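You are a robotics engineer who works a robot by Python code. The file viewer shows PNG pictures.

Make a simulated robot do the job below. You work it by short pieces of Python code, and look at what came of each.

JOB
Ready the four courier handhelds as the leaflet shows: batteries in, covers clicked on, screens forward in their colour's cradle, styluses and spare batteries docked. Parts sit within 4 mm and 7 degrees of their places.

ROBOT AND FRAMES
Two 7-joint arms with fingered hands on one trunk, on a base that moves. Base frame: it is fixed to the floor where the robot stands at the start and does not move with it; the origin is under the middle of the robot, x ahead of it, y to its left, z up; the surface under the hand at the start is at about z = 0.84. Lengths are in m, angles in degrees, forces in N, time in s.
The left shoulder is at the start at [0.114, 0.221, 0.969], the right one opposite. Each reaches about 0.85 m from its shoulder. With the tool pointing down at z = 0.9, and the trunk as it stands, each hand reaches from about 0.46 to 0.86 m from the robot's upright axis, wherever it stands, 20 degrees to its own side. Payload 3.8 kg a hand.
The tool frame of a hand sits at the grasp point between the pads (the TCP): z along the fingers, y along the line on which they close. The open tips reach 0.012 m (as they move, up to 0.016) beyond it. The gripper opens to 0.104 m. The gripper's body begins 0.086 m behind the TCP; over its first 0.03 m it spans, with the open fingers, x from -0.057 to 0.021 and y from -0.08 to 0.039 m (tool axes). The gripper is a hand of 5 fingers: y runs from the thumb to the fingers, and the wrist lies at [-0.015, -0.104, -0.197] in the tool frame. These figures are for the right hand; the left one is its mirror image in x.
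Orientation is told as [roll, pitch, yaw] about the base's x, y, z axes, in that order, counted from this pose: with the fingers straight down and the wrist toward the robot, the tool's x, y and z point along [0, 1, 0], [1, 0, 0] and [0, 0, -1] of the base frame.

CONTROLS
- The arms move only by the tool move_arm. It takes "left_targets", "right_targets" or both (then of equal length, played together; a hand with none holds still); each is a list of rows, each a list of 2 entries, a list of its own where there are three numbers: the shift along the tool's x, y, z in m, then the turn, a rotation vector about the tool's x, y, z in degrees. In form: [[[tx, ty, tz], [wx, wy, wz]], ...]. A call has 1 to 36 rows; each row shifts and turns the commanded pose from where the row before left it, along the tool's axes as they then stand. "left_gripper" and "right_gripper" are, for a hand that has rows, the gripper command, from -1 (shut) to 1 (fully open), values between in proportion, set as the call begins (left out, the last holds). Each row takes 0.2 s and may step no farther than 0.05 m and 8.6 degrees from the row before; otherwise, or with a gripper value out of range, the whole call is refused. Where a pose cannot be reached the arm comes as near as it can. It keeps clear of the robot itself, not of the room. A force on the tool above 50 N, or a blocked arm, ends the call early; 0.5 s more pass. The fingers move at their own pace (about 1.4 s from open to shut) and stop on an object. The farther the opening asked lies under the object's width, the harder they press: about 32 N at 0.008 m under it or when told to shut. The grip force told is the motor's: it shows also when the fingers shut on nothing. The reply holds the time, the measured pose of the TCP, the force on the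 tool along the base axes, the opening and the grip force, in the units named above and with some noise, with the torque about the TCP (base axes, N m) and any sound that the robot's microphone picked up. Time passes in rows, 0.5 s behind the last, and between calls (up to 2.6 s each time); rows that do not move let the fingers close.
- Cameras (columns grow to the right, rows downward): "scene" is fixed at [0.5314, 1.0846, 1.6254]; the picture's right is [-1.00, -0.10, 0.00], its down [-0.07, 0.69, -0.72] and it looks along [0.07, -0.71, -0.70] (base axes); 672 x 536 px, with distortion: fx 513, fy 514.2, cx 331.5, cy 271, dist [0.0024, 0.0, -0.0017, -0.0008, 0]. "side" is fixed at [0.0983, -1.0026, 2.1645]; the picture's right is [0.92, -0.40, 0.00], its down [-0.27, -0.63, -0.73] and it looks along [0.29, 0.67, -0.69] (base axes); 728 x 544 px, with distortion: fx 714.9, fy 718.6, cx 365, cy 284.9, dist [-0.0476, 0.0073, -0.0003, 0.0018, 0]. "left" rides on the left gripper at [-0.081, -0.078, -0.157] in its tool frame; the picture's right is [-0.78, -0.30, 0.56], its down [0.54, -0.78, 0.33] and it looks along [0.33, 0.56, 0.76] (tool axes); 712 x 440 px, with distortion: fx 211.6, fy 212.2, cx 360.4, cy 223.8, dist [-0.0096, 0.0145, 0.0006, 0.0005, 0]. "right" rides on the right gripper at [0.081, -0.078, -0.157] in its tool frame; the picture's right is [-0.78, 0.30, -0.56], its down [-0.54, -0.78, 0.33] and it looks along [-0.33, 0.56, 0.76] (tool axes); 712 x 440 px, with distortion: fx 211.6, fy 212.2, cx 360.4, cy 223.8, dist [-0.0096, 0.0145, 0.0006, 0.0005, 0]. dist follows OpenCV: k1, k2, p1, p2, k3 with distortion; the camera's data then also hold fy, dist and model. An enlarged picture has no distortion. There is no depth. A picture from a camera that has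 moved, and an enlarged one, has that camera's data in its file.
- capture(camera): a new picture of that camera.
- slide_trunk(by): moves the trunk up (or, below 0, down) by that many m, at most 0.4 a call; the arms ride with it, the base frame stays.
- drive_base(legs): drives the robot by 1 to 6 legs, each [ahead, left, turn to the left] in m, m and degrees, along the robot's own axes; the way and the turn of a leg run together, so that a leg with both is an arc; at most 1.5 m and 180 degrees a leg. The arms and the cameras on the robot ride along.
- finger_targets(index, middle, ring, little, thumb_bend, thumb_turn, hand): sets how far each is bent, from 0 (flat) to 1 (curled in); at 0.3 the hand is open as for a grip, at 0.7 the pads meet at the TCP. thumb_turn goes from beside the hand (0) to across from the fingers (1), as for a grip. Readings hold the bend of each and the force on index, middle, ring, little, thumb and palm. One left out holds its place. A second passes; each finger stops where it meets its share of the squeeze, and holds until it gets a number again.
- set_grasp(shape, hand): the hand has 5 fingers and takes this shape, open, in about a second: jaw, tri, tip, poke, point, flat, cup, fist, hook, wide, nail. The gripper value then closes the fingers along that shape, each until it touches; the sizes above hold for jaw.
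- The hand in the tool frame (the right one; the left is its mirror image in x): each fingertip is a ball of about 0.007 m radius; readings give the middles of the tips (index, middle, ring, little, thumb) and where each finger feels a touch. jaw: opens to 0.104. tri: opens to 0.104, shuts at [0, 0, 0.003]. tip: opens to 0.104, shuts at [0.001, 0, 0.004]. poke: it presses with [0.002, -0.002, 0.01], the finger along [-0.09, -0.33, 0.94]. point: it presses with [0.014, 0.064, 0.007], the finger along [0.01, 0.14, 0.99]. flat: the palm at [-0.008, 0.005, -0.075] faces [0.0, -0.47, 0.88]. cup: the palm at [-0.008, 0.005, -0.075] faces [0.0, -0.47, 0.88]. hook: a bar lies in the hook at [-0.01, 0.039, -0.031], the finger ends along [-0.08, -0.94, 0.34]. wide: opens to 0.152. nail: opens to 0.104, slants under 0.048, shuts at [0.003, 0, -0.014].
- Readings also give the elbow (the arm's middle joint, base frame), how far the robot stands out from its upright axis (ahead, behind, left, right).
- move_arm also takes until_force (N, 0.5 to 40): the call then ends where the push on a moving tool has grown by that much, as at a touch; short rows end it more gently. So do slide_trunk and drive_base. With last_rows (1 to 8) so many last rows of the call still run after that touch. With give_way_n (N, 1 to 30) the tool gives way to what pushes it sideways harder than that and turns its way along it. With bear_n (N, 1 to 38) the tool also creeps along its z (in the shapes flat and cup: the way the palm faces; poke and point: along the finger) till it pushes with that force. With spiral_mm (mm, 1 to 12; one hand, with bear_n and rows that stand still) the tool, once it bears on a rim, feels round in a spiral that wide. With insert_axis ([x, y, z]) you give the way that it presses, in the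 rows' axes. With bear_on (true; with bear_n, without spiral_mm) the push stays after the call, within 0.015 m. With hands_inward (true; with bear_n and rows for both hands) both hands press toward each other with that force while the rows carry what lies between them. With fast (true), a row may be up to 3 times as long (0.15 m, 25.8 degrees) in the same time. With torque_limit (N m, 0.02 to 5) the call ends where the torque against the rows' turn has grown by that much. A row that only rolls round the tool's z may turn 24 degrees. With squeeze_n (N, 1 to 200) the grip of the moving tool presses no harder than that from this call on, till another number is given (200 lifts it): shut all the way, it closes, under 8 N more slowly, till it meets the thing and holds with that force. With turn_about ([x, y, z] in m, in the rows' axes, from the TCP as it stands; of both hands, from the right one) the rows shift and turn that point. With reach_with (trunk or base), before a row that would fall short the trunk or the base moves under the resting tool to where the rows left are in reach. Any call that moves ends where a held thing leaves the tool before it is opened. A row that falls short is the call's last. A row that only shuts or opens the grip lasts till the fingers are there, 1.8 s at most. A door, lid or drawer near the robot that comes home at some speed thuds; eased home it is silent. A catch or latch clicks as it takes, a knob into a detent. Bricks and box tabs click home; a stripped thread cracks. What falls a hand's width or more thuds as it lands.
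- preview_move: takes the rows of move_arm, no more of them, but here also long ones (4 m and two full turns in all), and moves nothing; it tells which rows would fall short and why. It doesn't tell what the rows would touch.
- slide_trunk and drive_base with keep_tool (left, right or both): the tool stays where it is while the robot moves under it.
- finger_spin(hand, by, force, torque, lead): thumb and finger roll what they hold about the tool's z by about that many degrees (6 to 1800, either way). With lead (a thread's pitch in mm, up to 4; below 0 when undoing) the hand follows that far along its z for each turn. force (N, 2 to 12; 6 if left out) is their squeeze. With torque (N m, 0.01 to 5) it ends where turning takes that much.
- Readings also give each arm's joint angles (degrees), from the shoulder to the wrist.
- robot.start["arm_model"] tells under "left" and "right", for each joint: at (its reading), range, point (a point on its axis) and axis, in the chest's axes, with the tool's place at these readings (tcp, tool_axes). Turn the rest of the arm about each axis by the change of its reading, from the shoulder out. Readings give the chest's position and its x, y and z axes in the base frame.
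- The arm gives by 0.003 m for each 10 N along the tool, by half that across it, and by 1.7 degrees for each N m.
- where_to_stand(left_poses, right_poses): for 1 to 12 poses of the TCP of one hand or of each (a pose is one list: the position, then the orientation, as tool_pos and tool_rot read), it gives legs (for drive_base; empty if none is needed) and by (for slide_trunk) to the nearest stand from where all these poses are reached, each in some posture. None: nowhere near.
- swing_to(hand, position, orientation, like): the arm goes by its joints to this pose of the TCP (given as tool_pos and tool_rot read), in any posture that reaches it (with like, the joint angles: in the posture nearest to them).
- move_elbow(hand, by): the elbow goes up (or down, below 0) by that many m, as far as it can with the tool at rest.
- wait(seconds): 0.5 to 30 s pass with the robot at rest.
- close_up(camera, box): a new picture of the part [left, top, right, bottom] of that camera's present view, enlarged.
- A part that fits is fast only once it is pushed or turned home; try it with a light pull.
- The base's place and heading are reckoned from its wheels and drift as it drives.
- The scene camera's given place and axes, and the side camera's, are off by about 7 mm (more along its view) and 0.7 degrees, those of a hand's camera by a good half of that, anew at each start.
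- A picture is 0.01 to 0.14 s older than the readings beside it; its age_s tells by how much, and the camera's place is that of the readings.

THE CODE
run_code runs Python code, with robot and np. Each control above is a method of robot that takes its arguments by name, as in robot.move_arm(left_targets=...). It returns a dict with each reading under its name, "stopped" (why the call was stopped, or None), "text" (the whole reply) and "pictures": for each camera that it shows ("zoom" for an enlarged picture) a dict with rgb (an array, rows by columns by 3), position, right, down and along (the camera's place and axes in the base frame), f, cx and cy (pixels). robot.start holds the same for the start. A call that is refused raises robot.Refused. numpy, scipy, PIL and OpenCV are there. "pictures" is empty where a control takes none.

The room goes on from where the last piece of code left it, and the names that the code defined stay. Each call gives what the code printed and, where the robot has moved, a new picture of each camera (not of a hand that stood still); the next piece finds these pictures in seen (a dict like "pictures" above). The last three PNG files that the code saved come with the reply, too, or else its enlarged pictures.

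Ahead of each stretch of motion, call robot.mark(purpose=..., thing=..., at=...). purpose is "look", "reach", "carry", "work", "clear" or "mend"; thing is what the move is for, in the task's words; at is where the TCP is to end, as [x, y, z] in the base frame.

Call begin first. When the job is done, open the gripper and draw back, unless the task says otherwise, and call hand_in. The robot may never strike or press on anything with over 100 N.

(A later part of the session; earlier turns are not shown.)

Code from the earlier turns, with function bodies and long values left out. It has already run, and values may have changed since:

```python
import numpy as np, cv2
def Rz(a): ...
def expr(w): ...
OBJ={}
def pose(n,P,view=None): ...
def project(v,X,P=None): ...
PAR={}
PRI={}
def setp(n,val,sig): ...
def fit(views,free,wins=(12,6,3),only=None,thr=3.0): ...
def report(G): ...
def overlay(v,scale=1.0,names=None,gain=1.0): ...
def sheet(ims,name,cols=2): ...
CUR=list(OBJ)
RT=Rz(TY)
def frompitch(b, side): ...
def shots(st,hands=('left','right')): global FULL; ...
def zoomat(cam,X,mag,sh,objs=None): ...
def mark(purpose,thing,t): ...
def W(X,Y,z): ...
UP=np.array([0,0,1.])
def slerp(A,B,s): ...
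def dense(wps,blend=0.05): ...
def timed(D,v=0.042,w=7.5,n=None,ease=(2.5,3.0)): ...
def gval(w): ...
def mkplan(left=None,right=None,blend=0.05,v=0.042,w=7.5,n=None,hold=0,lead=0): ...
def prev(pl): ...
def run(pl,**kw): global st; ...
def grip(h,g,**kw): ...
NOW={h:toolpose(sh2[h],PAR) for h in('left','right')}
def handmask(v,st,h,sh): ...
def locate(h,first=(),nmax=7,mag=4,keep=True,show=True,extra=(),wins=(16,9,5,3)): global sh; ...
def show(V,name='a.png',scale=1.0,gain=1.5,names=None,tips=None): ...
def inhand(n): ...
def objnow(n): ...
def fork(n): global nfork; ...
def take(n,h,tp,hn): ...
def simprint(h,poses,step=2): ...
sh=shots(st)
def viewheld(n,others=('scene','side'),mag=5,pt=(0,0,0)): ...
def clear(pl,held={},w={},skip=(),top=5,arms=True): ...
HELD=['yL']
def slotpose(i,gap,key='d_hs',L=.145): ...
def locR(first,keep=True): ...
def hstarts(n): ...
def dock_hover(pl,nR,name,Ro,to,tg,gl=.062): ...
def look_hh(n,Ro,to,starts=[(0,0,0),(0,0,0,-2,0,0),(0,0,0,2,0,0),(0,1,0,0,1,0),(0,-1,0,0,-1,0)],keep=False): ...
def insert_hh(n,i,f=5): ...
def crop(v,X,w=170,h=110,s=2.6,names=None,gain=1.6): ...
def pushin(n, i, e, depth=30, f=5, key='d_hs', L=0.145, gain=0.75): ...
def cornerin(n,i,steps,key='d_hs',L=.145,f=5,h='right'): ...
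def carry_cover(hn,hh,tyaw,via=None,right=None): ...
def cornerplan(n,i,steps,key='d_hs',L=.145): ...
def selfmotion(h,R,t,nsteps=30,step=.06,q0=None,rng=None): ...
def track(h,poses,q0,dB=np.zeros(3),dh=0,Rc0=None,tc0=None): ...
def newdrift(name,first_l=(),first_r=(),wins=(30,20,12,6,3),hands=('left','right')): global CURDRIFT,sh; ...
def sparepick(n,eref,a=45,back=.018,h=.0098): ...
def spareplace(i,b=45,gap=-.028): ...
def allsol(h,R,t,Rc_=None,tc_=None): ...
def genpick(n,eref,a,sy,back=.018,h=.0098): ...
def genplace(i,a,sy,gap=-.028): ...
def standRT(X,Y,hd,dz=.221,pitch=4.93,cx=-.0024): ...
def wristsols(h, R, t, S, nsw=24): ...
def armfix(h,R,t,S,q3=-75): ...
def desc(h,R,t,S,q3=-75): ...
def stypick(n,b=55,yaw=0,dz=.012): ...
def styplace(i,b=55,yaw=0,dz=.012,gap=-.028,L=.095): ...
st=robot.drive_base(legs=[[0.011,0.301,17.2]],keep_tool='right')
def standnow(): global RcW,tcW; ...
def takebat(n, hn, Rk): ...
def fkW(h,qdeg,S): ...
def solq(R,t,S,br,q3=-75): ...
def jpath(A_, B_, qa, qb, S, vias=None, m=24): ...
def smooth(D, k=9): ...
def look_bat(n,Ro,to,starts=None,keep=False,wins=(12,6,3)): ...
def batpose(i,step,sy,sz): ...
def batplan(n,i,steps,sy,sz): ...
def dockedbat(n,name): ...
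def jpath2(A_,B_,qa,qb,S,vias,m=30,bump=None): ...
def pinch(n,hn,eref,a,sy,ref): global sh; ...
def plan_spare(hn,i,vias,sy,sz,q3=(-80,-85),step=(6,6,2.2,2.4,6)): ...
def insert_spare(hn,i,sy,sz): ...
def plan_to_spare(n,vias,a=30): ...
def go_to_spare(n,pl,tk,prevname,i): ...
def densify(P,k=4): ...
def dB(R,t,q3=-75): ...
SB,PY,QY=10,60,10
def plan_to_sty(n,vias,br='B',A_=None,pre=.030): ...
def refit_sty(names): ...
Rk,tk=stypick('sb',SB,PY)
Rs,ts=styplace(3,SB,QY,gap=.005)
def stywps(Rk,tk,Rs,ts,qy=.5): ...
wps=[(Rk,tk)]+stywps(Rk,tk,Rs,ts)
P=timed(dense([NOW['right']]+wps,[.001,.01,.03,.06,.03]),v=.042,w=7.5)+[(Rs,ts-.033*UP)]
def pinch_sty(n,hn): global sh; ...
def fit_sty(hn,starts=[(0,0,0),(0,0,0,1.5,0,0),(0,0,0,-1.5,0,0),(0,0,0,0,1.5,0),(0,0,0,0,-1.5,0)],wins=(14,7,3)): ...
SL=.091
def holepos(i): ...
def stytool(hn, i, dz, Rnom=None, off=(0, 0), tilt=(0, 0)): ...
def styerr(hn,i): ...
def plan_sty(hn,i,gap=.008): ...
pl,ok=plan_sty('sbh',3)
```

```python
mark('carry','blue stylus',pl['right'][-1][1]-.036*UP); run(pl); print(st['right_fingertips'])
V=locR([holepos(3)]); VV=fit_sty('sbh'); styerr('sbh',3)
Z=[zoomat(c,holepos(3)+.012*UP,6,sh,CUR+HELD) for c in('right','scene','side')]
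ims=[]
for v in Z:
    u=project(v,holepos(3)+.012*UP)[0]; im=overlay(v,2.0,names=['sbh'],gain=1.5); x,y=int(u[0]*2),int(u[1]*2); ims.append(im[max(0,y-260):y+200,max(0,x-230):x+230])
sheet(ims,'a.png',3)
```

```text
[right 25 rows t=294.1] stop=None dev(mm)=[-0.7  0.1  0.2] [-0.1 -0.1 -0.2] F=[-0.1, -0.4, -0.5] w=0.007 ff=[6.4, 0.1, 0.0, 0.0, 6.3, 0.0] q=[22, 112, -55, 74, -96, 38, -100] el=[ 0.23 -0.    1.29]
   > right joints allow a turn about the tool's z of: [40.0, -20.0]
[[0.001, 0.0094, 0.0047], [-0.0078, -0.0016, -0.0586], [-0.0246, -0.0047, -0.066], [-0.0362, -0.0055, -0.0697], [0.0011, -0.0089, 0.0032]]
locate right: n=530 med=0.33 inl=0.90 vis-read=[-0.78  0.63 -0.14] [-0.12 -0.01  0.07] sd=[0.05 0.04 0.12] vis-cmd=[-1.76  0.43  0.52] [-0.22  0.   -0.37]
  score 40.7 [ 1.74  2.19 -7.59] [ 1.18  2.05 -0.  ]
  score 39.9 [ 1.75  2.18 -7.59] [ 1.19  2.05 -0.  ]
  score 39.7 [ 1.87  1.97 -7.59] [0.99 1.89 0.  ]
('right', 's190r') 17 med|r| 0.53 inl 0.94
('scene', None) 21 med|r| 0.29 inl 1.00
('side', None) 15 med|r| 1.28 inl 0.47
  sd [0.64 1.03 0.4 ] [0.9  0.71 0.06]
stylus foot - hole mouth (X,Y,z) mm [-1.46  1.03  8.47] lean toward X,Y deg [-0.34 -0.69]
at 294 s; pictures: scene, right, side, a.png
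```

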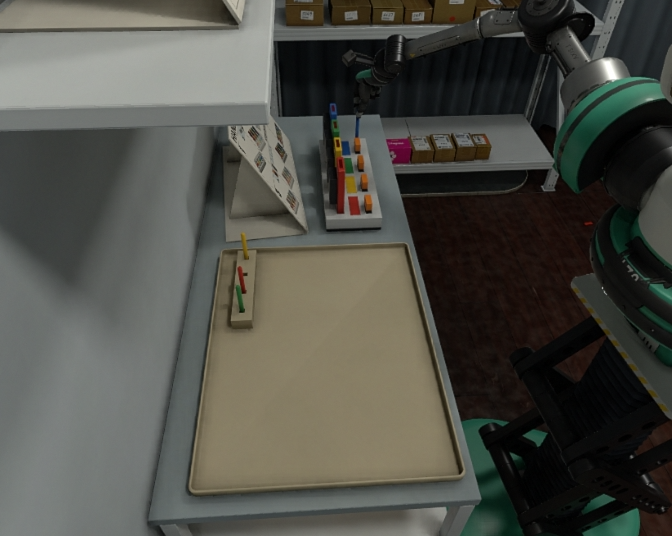

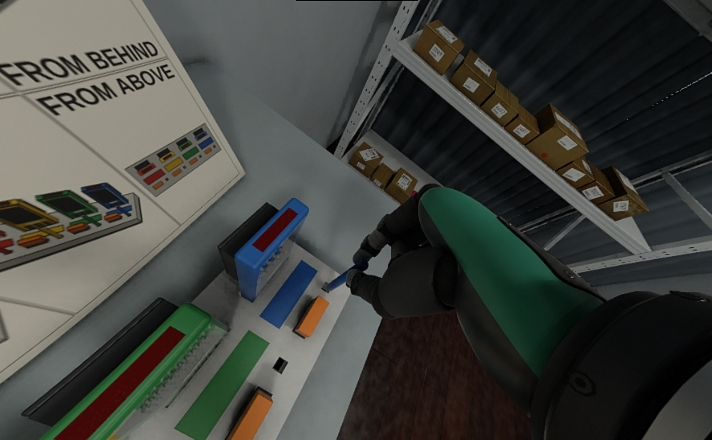

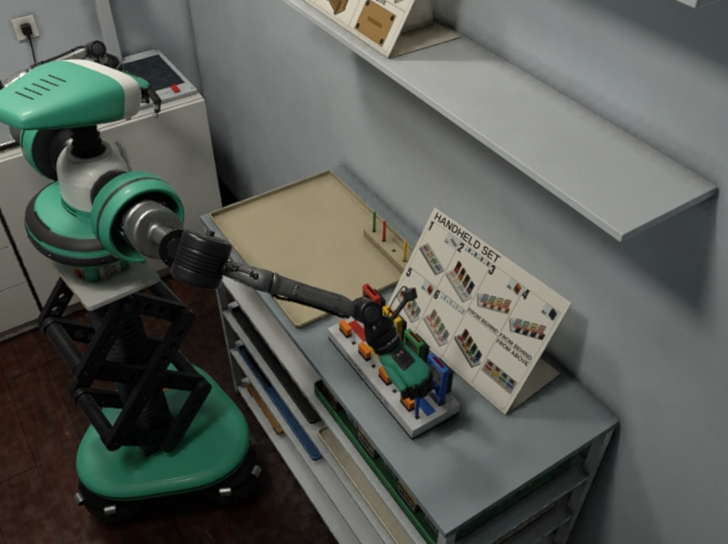

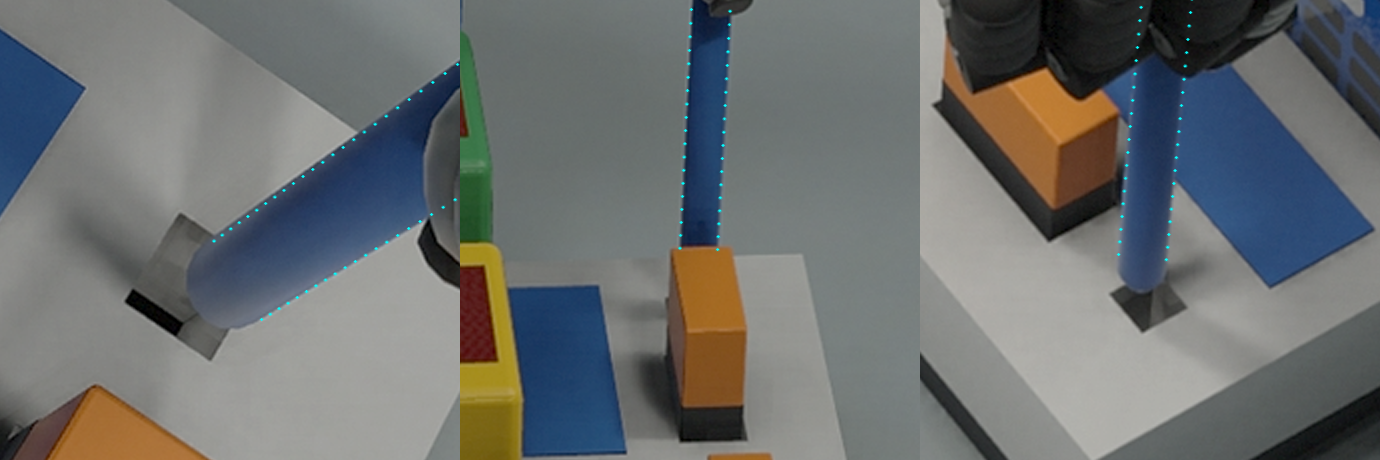

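```python
def insert_sty(hn,i,zs=(5,3,1.5,0,-2,-5,-9.5,-14,-18.5,-23,-26,-28,-29.3)):
    Rn=NOW['right'][0]; P=[stytool(hn,i,z*.001,Rnom=Rn) for z in zs]; p=prev({'right':P}).split('\n')[0]; print(p)
    if not p.startswith('every'): return
    run({'right':P},until_force=3); print(st['right_fingertips'])
    V=locR([holepos(i)],keep=False); VV=fit_sty(hn); return styerr(hn,i)
def showhole(hn,i,dz=.012):
    ims=[]
    for c in('right','scene','side'):
        v=zoomat(c,holepos(i)+dz*UP,6,sh,CUR+HELD); u=project(v,holepos(i)+dz*UP)[0]; im=overlay(v,1.6,names=[hn],gain=1.5); x,y=int(u[0]*1.6),int(u[1]*1.6); ims.append(im[max(0,y-300):y+160,max(0,x-230):x+230])
    sheet(ims,'a.png',3)
d=insert_sty('sbh',3); showhole('sbh',3)
```

```text
every row is in reach
[right 13 rows t=297.5] stop=stopped in row 13 (right hand): the force on the tool changed by as much as was asked; the commanded pose now lies on the row's line, as far along as the tool got dev(mm)=[0.8 0.3 3.2] [ 0.3 -0.2  0.3] F=[0.9, 0.1, 2.7] w=0.007 ff=[4.2, 0.0, 0.1, 0.1, 4.3, 0.1] q=[20, 108, -55, 72, -101, 36, -95] el=[ 0.24 -0.01  1.27]
   > right joints allow a turn about the tool's z of: [60.0, -20.0]
   > stopped in row 13 (right hand): the force on the tool changed by as much as was asked; the commanded pose now lies on the row's line, as far along as the tool got
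[[0.001, 0.0094, 0.0047], [-0.0079, -0.0032, -0.0562], [-0.0248, -0.005, -0.0643], [-0.0365, -0.0058, -0.0692], [0.0011, -0.0089, 0.0032]]
locate right: n=646 med=0.29 inl=0.87 vis-read=[-0.56  0.66 -0.44] [-0.14  0.08  0.19] sd=[0.04 0.03 0.09] vis-cmd=[-0.36  0.48 -0.56] [-0.1  -0.15 -0.27]
  score 23.3 [ 1.36  2.12 -7.6 ] [ 1.09  1.96 -0.  ]
  score 23.2 [ 1.43  1.95 -7.6 ] [ 0.93  1.78 -0.  ]
  score 22.8 [ 1.54  1.61 -7.6 ] [ 0.52  1.29 -0.  ]
('right', 's192r') 10 med|r| 0.33 inl 1.00
('scene', None) 10 med|r| 0.06 inl 1.00
('side', None) 7 med|r| 0.55 inl 0.86
  sd [0.8  1.22 0.4 ] [1.47 1.1  0.06]
stylus foot - hole mouth (X,Y,z) mm [  0.65   0.77 -26.73] lean toward X,Y deg [-0.33 -0.05]
at 298 s; pictures: scene, right, side, a.png
```

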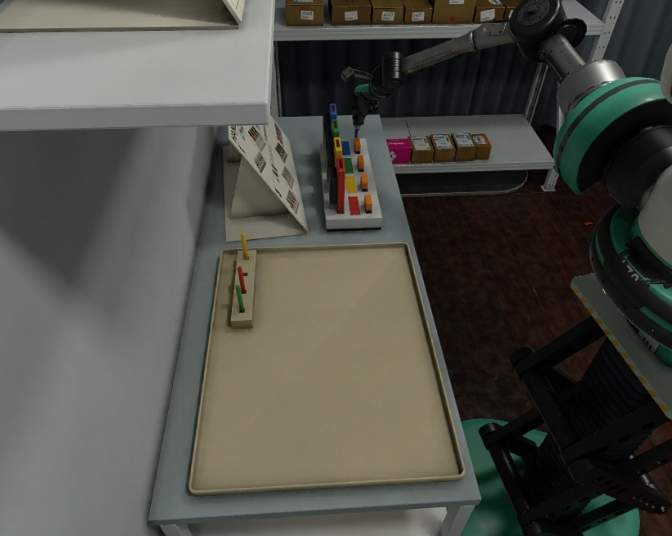

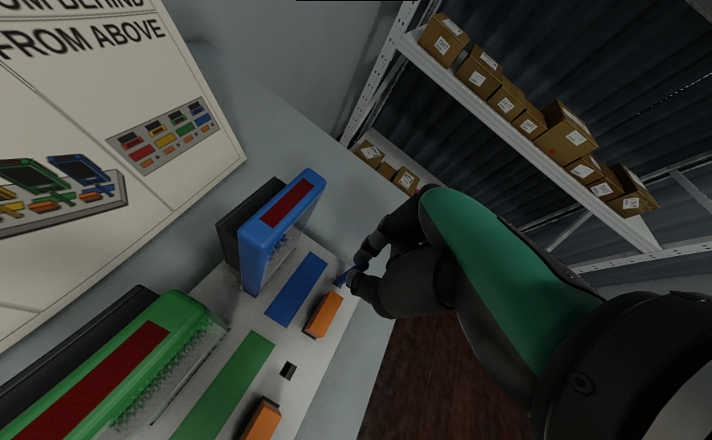

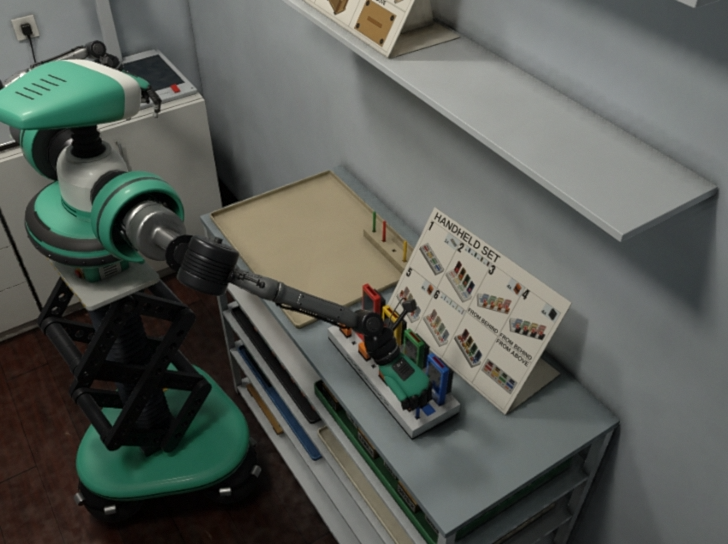

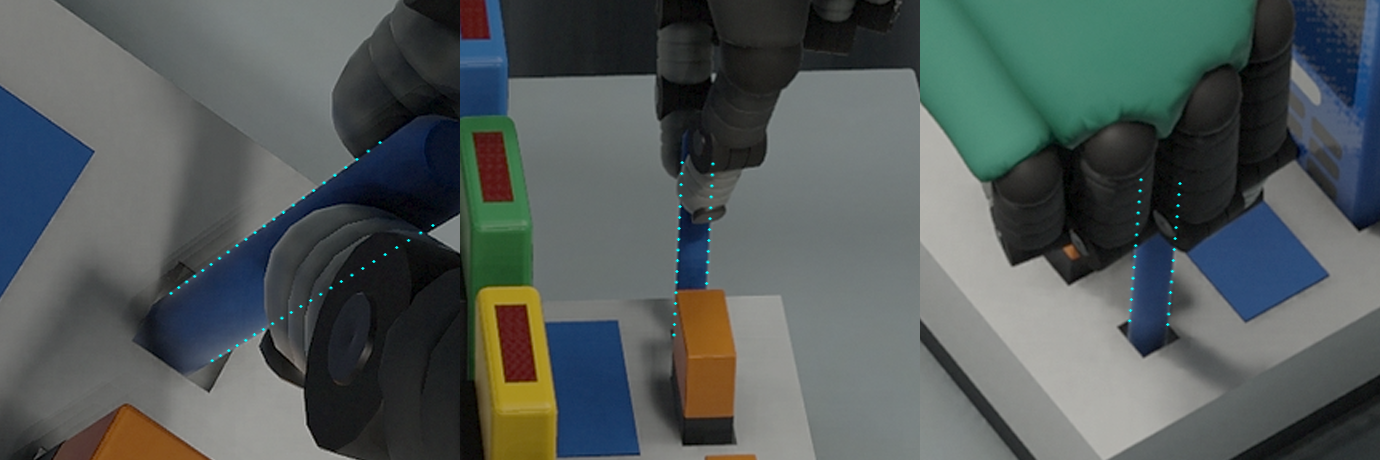

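```python
SL=.092
def dockedsty(hn,name):
    R,t=objnow(hn); OBJ[name]=dict(tp='sty',mode='free',R0=R); setp(name,np.r_[t,0,0,0],[.003]*3+[.05]*3); CUR.append(name); HELD[:]=[]
dockedsty('sbh','tb')
def plan_back(n,i,via=None):
    R0_,t0_=NOW['right']; Rk,tk=stypick(n,SB,PY); Y0=t0_@RT[:,1]
    wps=[(R0_,t0_+.05*UP)]+(via or [(slerp(R0_,Rk,.45),W(.555,.07,1.01))])
    wps+=[(Rk,tk+.075*UP+W(-.01,-.005,0)),(Rk,tk+.03*UP)]
    pl=mkplan(right=wps,blend=[.025]+[.06]*(len(wps)-3)+[.03],v=.042,hold=1); clear({'right':densify(pl['right'],3)},w={'right':.028},top=7,arms=False); simprint('right',pl['right'],3)
    Rs,ts=styplace(i,SB,QY,gap=.005,L=SL); P2=[(Rk,tk),(Rk,tk+.05*UP),(slerp(Rk,Rs,.2),W(.68,.2,1.0)),(slerp(Rk,Rs,.45),W(.555,.09,1.02)),(Rs,np.r_[ts[:2],1.02]),(Rs,ts-.033*UP)]
    p=prev({'right':pl['right']+P2}).split('\n')[0]; print(len(pl['right']),p); return pl,tk,p.startswith('every')
pl,tk,ok=plan_back('sg',2)
```

```text
clearance: r/tb hand0 8mm@0; r/sg hand0 17mm@60; r/Rd hand1 18mm@28; r/s3 hand6 30mm@0; r/Yd hand1 30mm@21; r/Gd hand1 34mm@15; r/sr hand0 37mm@60
0 [  20  110  -55   73 -100   36  -96] err 0.0000 mg 37 el [ 0.23 -0.02  1.28] wr [ 0.48 -0.18  1.14]
3 [  22  123  -55   95 -103   37  -86] err 0.0000 mg 24 el [0.21 0.01 1.34] wr [ 0.47 -0.1   1.18]
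6 [  27  129  -51  118 -114   44  -73] err 0.0000 mg 18 el [0.18 0.02 1.36] wr [0.46 0.01 1.19]
9 [  29  124  -41  132 -118   58  -67] err 0.0000 mg 12 el [0.19 0.01 1.35] wr [0.46 0.12 1.2 ]
12 [ -12  101   12  124 -124   76  -75] err 0.0000 mg 20 el [ 0.28 -0.01  1.25] wr [0.53 0.19 1.2 ]
15 [ -38  131   28  105 -109   56  -73] err 0.0000 mg 16 el [0.38 0.08 1.33] wr [0.62 0.26 1.2 ]
18 [ -56  146   40   82 -101   49  -85] err 0.0000 mg 1 el [0.44 0.15 1.31] wr [0.7  0.31 1.18]
21 [ -61  147   41   78 -103   47  -84] err 0.0000 mg 0 el [0.45 0.16 1.29] wr [0.71 0.32 1.15]
22 every row is in reach
at 298 s; pictures: scene, side
```

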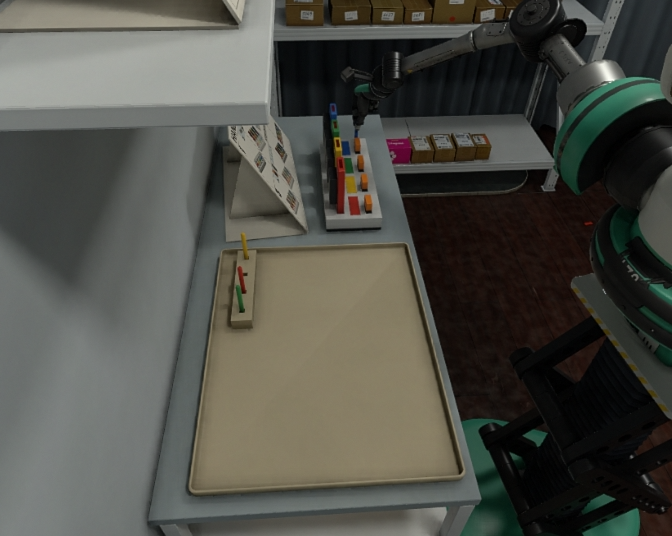

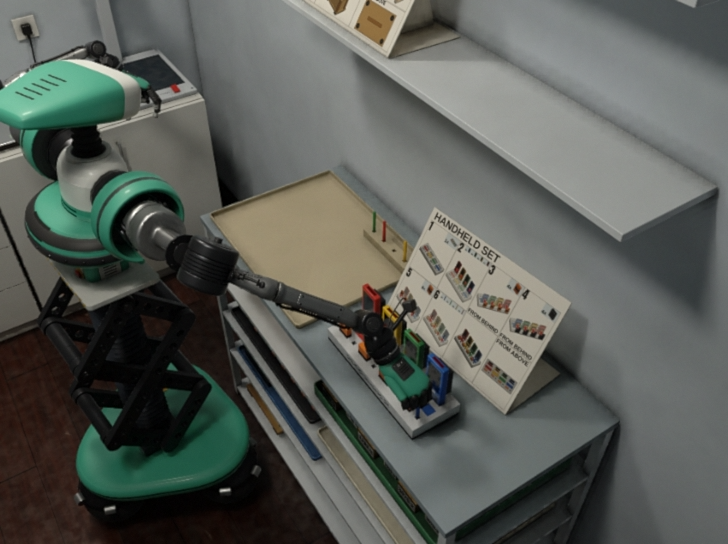

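```python
R0_=NOW['right'][0]; Rk=stypick('sg',SB,PY)[0]
pl,tk,ok=plan_back('sg',2,via=[(slerp(R0_,Rk,.45),W(.56,.04,1.04))])
def sty_top(name,i):
    VV=[]
    for c in('scene','side'):
        v=zoomat(c,holepos(i)+.035*UP,6,sh,CUR); v.mask=handmask(v,st,'right',sh); VV.append(v)
    fork(name); PRI[name]=(PAR[name].copy(),np.array([.002,.002,.0002,.05,.05,.001])); g,sd=fit(VV,[name],wins=(10,5,3),only=[name]); report(g)
    R,t=pose(name,PAR); print(name,'top - hole axis (X,Y) mm',np.round(((t-holepos(i))@RT)[:2]*1000,2),'lean deg',np.round(np.degrees((R[:,2]@RT)[:2]),2)); return VV
def go_to_sty(n,name,pl,tk,prev_,i,prevname):
    mark('clear',prevname,NOW['right'][1]+.04*UP); grip('right',gval(.028))
    mark('reach',name,tk); run(pl)
    V=locate('right',first=[n,'hold']); VV=refit_sty([n]); V2=sty_top(prev_,i); show(VV[:1]+V2,scale=.75,gain=1.5,names=[n,prev_],tips='right')
if ok: go_to_sty('sg','green stylus',pl,tk,'tb',3,'blue stylus')
```

```text
clearance: r/tb hand0 8mm@0; r/sg hand0 17mm@60; r/s3 hand6 30mm@0; r/Rd hand0 31mm@28; r/Gd hand1 36mm@15; r/sr hand0 37mm@60; r/Yd hand0 37mm@17
0 [  20  110  -55   73 -100   36  -96] err 0.0000 mg 37 el [ 0.23 -0.02  1.28] wr [ 0.48 -0.18  1.14]
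3 [  22  123  -54   94 -102   38  -88] err 0.0000 mg 24 el [0.2  0.01 1.34] wr [ 0.47 -0.11  1.19]
6 [  28  130  -50  116 -110   44  -79] err 0.0000 mg 17 el [0.18 0.02 1.37] wr [0.47 0.   1.21]
9 [  31  125  -38  129 -112   58  -75] err 0.0000 mg 15 el [0.18 0.01 1.35] wr [0.47 0.11 1.23]
12 [  -9  104   10  120 -119   73  -79] err 0.0000 mg 24 el [ 0.28 -0.01  1.27] wr [0.54 0.18 1.22]
15 [ -37  131   29  104 -108   56  -76] err 0.0000 mg 16 el [0.38 0.08 1.33] wr [0.62 0.25 1.21]
18 [ -56  146   40   81 -101   49  -85] err 0.0000 mg 1 el [0.44 0.15 1.31] wr [0.7  0.31 1.18]
21 [ -61  147   41   78 -103   47  -84] err 0.0000 mg 0 el [0.45 0.16 1.29] wr [0.71 0.32 1.15]
22 every row is in reach
[right 1 rows t=299.2] stop=None dev(mm)=[ 1.1  1.  -1.4] [0.1 0.1 0.3] F=[0.2, 0.3, 0.5] w=0.0282 ff=[0.0, 0.1, 0.0, 0.0, 0.1, 0.1] q=[20, 108, -55, 72, -101, 36, -95] el=[ 0.24 -0.01  1.27]
   > right joints allow a turn about the tool's z of: [60.0, -20.0]
[right 22 rows t=304.1] stop=None dev(mm)=[-1.3  0.7 -0.9] [-0.2  0.2  0.2] F=[-1.0, 0.9, 0.2] w=0.0284 ff=[0.0, 0.1, 0.0, 0.1, 0.0, 0.1] q=[-62, 147, 42, 78, -104, 47, -84] el=[0.46 0.17 1.28]
   > right joints allow a turn about the tool's z of: [10.0, -40.0]
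locate right: n=77 med=0.28 inl=0.97 vis-read=[-0.55 -0.43 -0.16] [0.07 0.06 0.02] sd=[0.3  0.42 1.01] vis-cmd=[-1.42  0.15 -1.35] [-0.15  0.14  0.17]
('right', 's194r') 14 med|r| 0.43 inl 1.00
('scene', None) 22 med|r| 0.13 inl 1.00
('side', None) 16 med|r| 0.21 inl 1.00
refit sg change (mm, mrad) [ 0.1  -0.14 -0.   -0.68  1.03  0.  ] sd [0.2  0.35 0.2  8.2  4.91 1.  ]
('scene', None) 9 med|r| 1.20 inl 0.56
('side', None) 18 med|r| 0.46 inl 0.83
tb top - hole axis (X,Y) mm [-0.19 -0.31] lean deg [0.31 0.67]
at 304 s; pictures: scene, right, side, a.png
```

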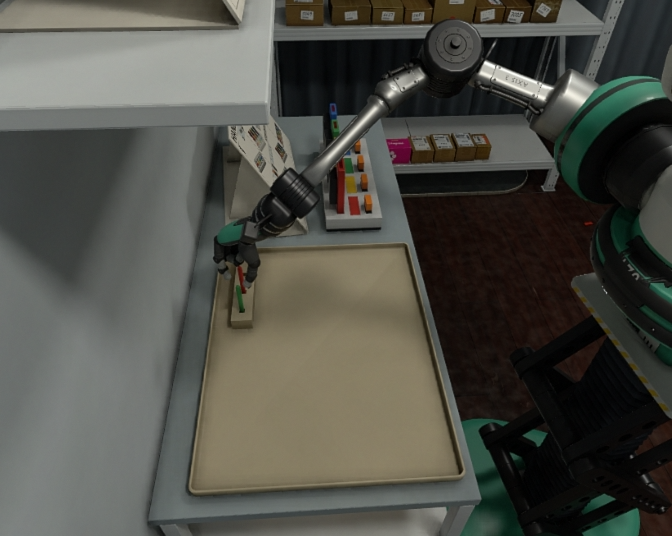

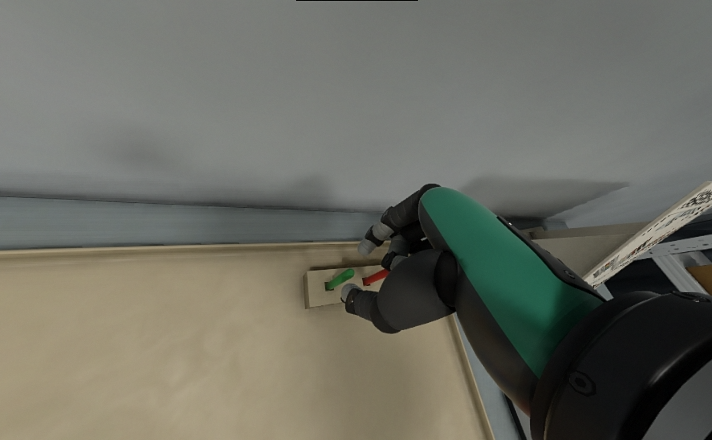

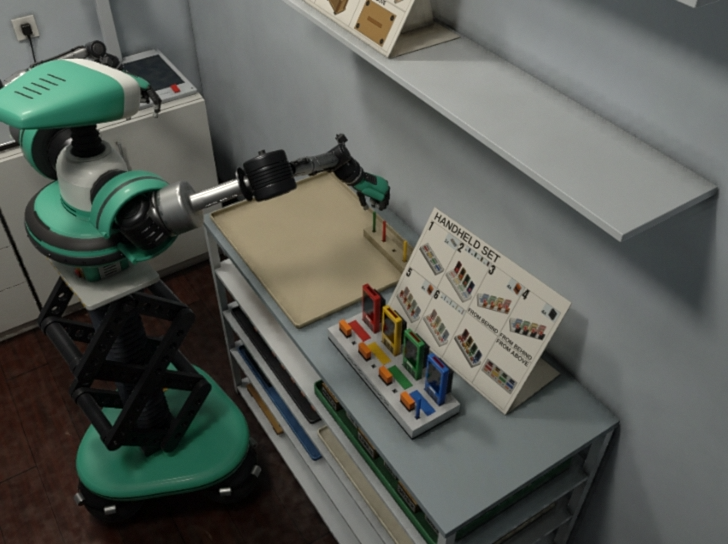

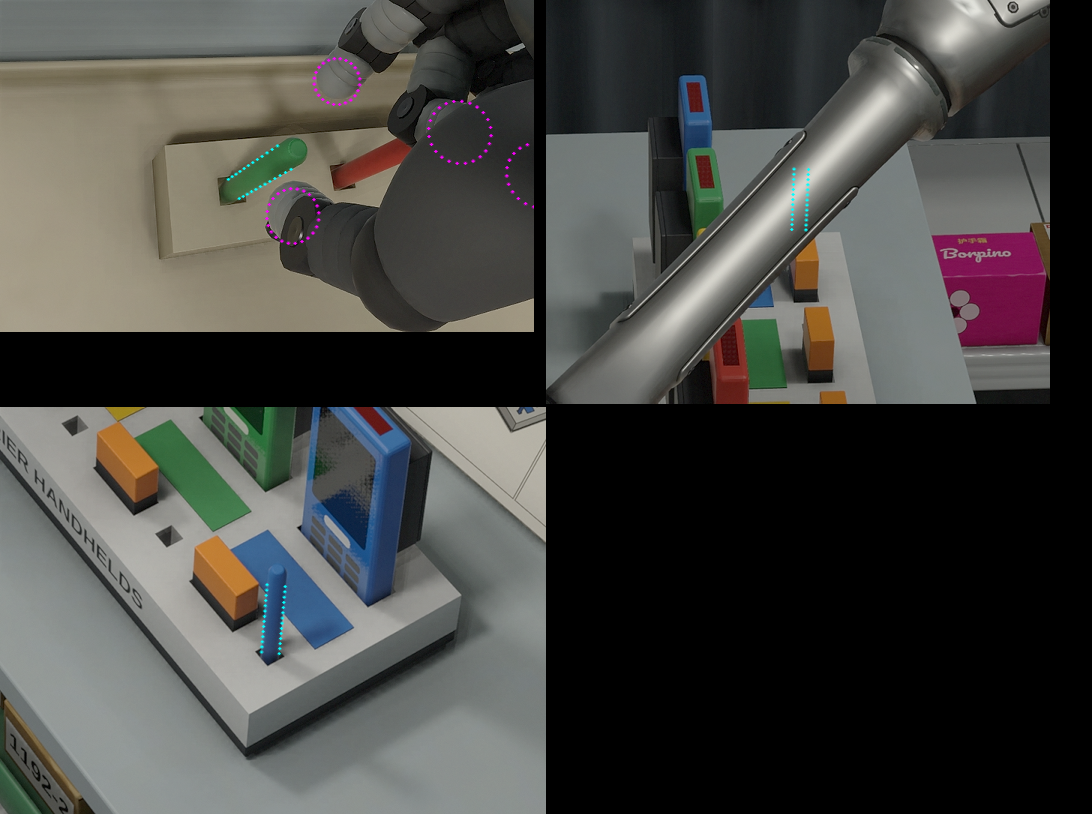

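```python
Rk,tk=stypick('sg',SB,PY); print(prev(mkplan(right=[(Rk,tk)],v=.013)).split('\n')[0])
ok=pinch_sty('sg','sgh')
if ok:
    VV=fit_sty('sgh'); show(VV,scale=.7,gain=1.5,names=['sgh'],tips='right'); pl,ok=plan_sty('sgh',2)
```

```text
every row is in reach
[right 6 rows t=305.5] stop=None dev(mm)=[0.8 1.  1. ] [-0.2  0.2  0.2] F=[0.1, 0.2, -0.7] w=0.0208 ff=[0.0, 0.1, 0.1, 0.0, 0.1, 0.1] q=[-66, 147, 43, 76, -107, 46, -82] el=[0.46 0.17 1.27]
   > right joints allow a turn about the tool's z of: [0.0, -40.0]
locate right: n=73 med=0.21 inl=0.95 vis-read=[-0.08 -0.12 -0.85] [0.   0.08 0.03] sd=[0.24 0.35 0.9 ] vis-cmd=[ 0.08  1.18 -0.36] [-0.13  0.08  0.14]
tips: across [-2.  -0.5] along [ 18.  -19.8] height [-12.3 -11.5]
[right 1 rows t=307.4] stop=None dev(mm)=[ 0.6 -0.3  1.4] [-0.1 -0.   0.1] F=[0.2, -0.7, -0.4] w=0.0024 ff=[5.8, 0.0, 0.0, 0.0, 5.8, 0.0] q=[-66, 147, 43, 76, -107, 46, -82] el=[0.46 0.17 1.27]
   > right joints allow a turn about the tool's z of: [0.0, -40.0]
[[0.001, 0.0069, 0.0053], [-0.0087, -0.0031, -0.0517], [-0.0241, -0.0065, -0.0603], [-0.0362, -0.0074, -0.0665], [-0.0003, -0.0113, 0.0028]]
  score 35.0 [ 0.23 -0.47 -8.68] [ 0.97 -0.31 -0.  ]
  score 34.9 [ 0.18 -0.45 -8.68] [ 1.05 -0.31 -0.  ]
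  score 34.9 [ 0.34 -0.58 -8.68] [ 0.76 -0.4   0.  ]
('right', 's198r') 10 med|r| 0.50 inl 1.00
('scene', None) 15 med|r| 0.17 inl 1.00
('side', None) 13 med|r| 0.18 inl 1.00
  sd [0.62 0.53 0.4 ] [0.94 0.48 0.06]
clearance: r/dock held 9mm@57; r/s2 held 15mm@52; r/hold held 21mm@0; r/s3 held 25mm@57; r/s1 held 30mm@42; r/s0 held 30mm@35; r/sr held 32mm@2
0 [ -66  147   43   77 -107   46  -82] err 0.0009 mg 0 el [0.46 0.16 1.27] wr [0.71 0.32 1.12]
4 [ -54  141   39   88 -105   51  -80] err 0.0000 mg 6 el [0.43 0.13 1.31] wr [0.68 0.3  1.18]
8 [ -28  118   21  117 -116   63  -71] err 0.0000 mg 27 el [0.33 0.03 1.32] wr [0.56 0.23 1.19]
12 [  30  122  -36  135 -116   60  -71] err 0.0000 mg 9 el [0.19 0.   1.34] wr [0.46 0.14 1.21]
16 [  37  127  -53  120 -111   53  -79] err 0.0000 mg 20 el [0.16 0.01 1.35] wr [0.46 0.02 1.21]
20 [  34  118  -57   94 -107   50  -87] err 0.0000 mg 29 el [ 0.19 -0.01  1.32] wr [ 0.48 -0.1   1.19]
24 [  30  116  -57   93 -109   47  -84] err 0.0000 mg 31 el [ 0.2  -0.01  1.31] wr [ 0.48 -0.1   1.16]
25 every row is in reach
at 307 s; pictures: scene, right, side, a.png
```

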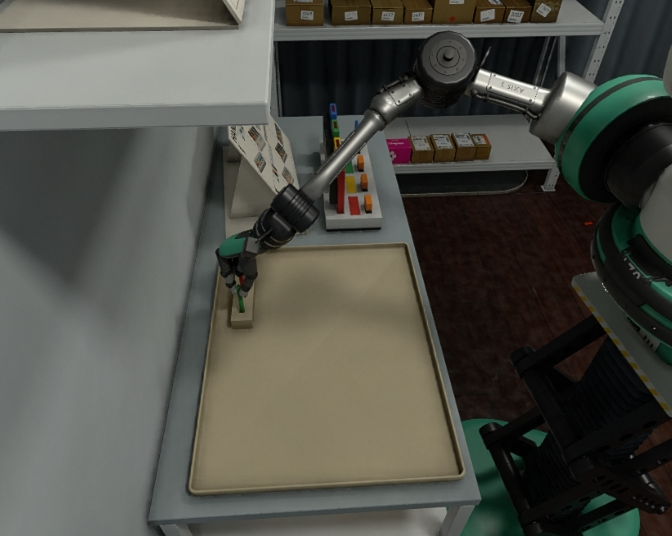

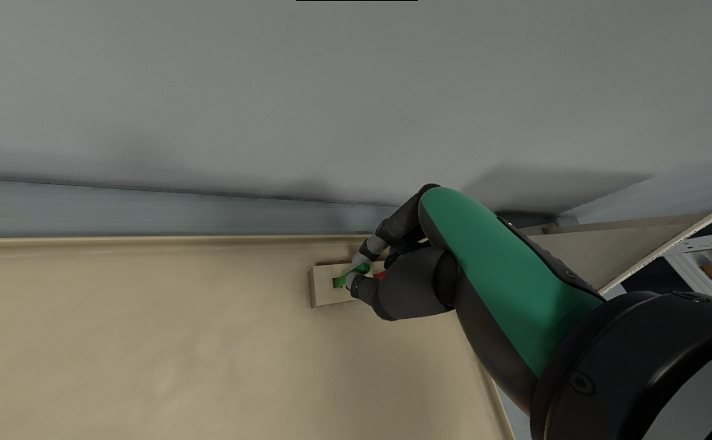

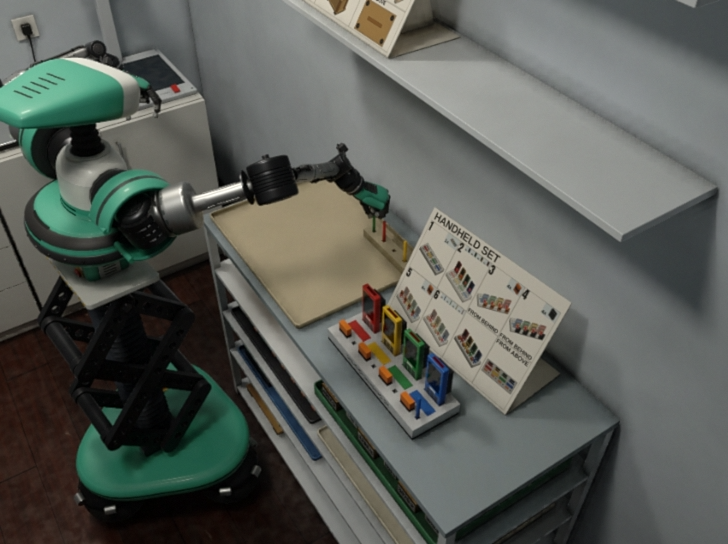

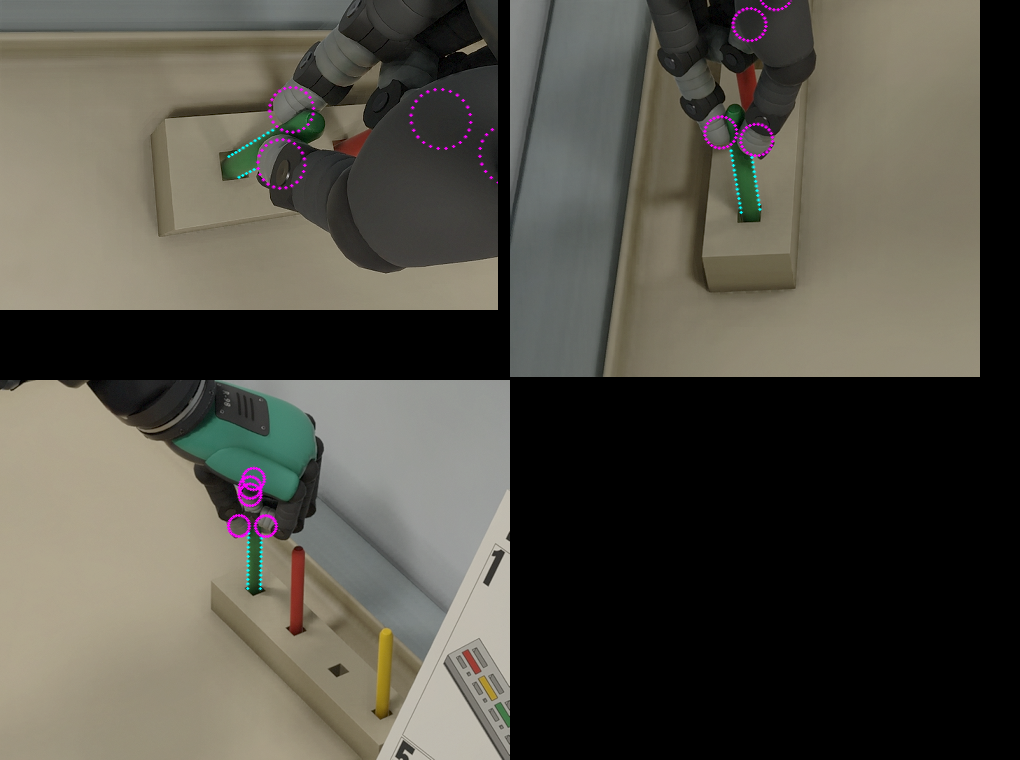

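```python
def carry_sty(hn,i,name,pl):
    mark('carry',name,pl['right'][-1][1]-.036*UP); run(pl); print(st['right_fingertips'])
    V=locR([holepos(i)]); VV=fit_sty(hn); d=styerr(hn,i); showhole(hn,i); return d
d=carry_sty('sgh',2,'green stylus',pl)
```

```text
[right 25 rows t=312.6] stop=None dev(mm)=[-1.5  0.9 -2.7] [0.1 0.1 0.1] F=[1.2, -0.3, -0.3] w=0.0008 ff=[3.6, 0.0, 0.0, 0.0, 3.5, 0.1] q=[-27, 59, 52, 93, -146, 83, -114] el=[0.18 0.01 1.08]
   > right joints allow a turn about the tool's z of: [50.0, -50.0]
[[0.001, 0.0069, 0.0053], [-0.0095, -0.0029, -0.0557], [-0.0246, -0.0054, -0.0629], [-0.0367, -0.0068, -0.0684], [-0.0003, -0.0113, 0.0028]]
locate right: n=1187 med=0.47 inl=0.87 vis-read=[-0.38 -0.32  0.51] [-0.06 -0.04  0.13] sd=[0.02 0.03 0.07] vis-cmd=[-2.49  0.32 -2.57] [ 0.07  0.16 -0.03]
  score 42.2 [ 0.08 -0.15 -8.68] [ 1.34  2.91 -0.  ]
  score 41.9 [ 0.1  -0.25 -8.68] [1.31 2.84 0.  ]
  score 41.8 [ 0.2  -0.37 -8.68] [ 1.17  2.77 -0.  ]
('right', 's200r') 17 med|r| 0.57 inl 0.94
('scene', None) 21 med|r| 0.32 inl 1.00
('side', None) 13 med|r| 0.50 inl 0.92
  sd [0.65 1.03 0.4 ] [0.91 0.71 0.06]
stylus foot - hole mouth (X,Y,z) mm [-4.81  5.3   5.57] lean toward X,Y deg [ 1.45 -3.06]
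at 313 s; pictures: scene, right, side, a.png
```

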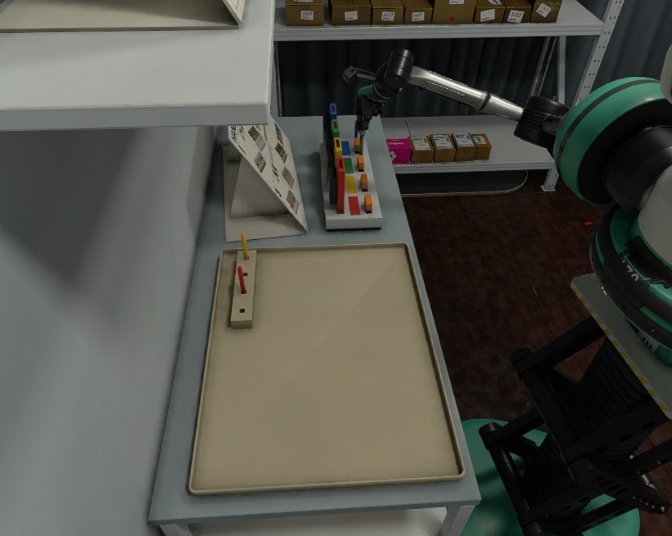

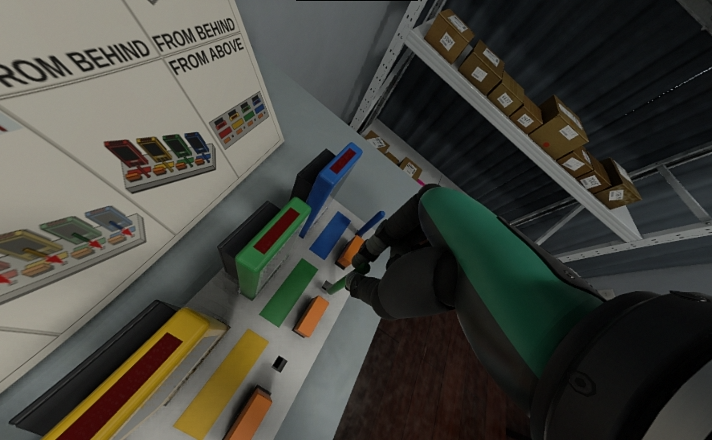

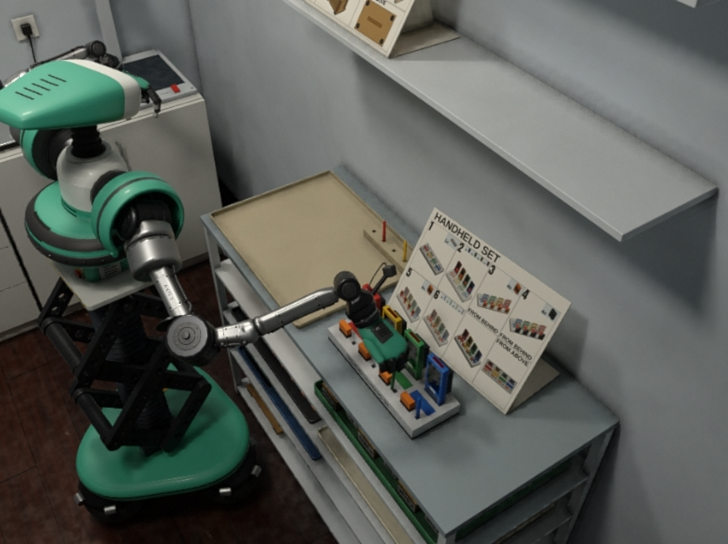

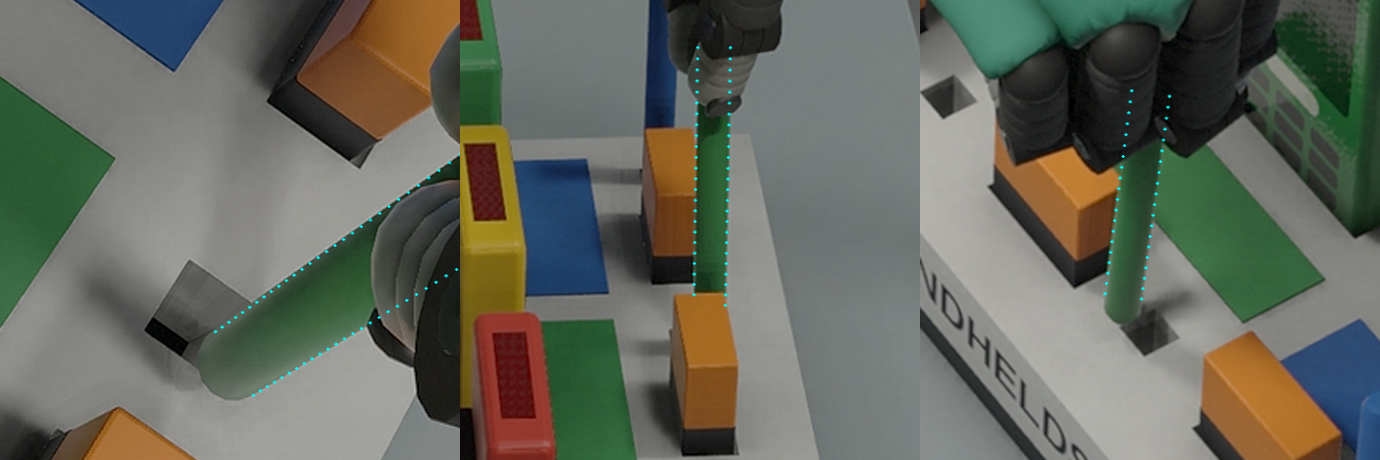

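```python
Rt,tt=stytool('sgh',2,.004,Rnom=NOW['right'][0]); pl=mkplan(right=[(Rt,tt)],v=.004,w=1.6,hold=1); print(prev(pl).split('\n')[0]); run(pl); print(st['right_fingertips'])
V=locR([holepos(2)],keep=False); VV=fit_sty('sgh'); d=styerr('sgh',2); showhole('sgh',2)
```

```text
every row is in reach
[right 6 rows t=313.9] stop=None dev(mm)=[ 1.2 -1.3  1. ] [ 0.1 -0.3  0.2] F=[-1.1, -0.2, -0.3] w=0.0008 ff=[3.6, 0.0, 0.1, 0.0, 3.6, 0.1] q=[-28, 58, 52, 96, -150, 81, -111] el=[0.18 0.01 1.08]
   > right joints allow a turn about the tool's z of: [100.0, -50.0]
[[0.001, 0.0069, 0.0053], [-0.009, -0.0036, -0.0554], [-0.0254, -0.0063, -0.0619], [-0.0378, -0.007, -0.0685], [-0.0003, -0.0113, 0.0028]]
locate right: n=853 med=0.43 inl=0.86 vis-read=[-0.62  0.77 -0.19] [-0.1  -0.03  0.13] sd=[0.03 0.03 0.08] vis-cmd=[ 0.7  -0.48  0.46] [-0.05 -0.37 -0.01]
  score 42.9 [-0.1  -0.17 -8.68] [1.42 2.77 0.  ]
  score 42.7 [-0.17 -0.15 -8.68] [ 1.52  2.8  -0.  ]
  score 42.7 [-0.08 -0.28 -8.68] [ 1.37  2.7  -0.  ]
('right', 's202r') 17 med|r| 0.49 inl 0.94
('scene', None) 21 med|r| 0.14 inl 1.00
('side', None) 15 med|r| 0.76 inl 0.87
  sd [0.66 1.06 0.4 ] [0.94 0.76 0.06]
stylus foot - hole mouth (X,Y,z) mm [ 1.17 -0.9   4.42] lean toward X,Y deg [-0.49  0.2 ]
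at 314 s; pictures: scene, right, side, a.png
```

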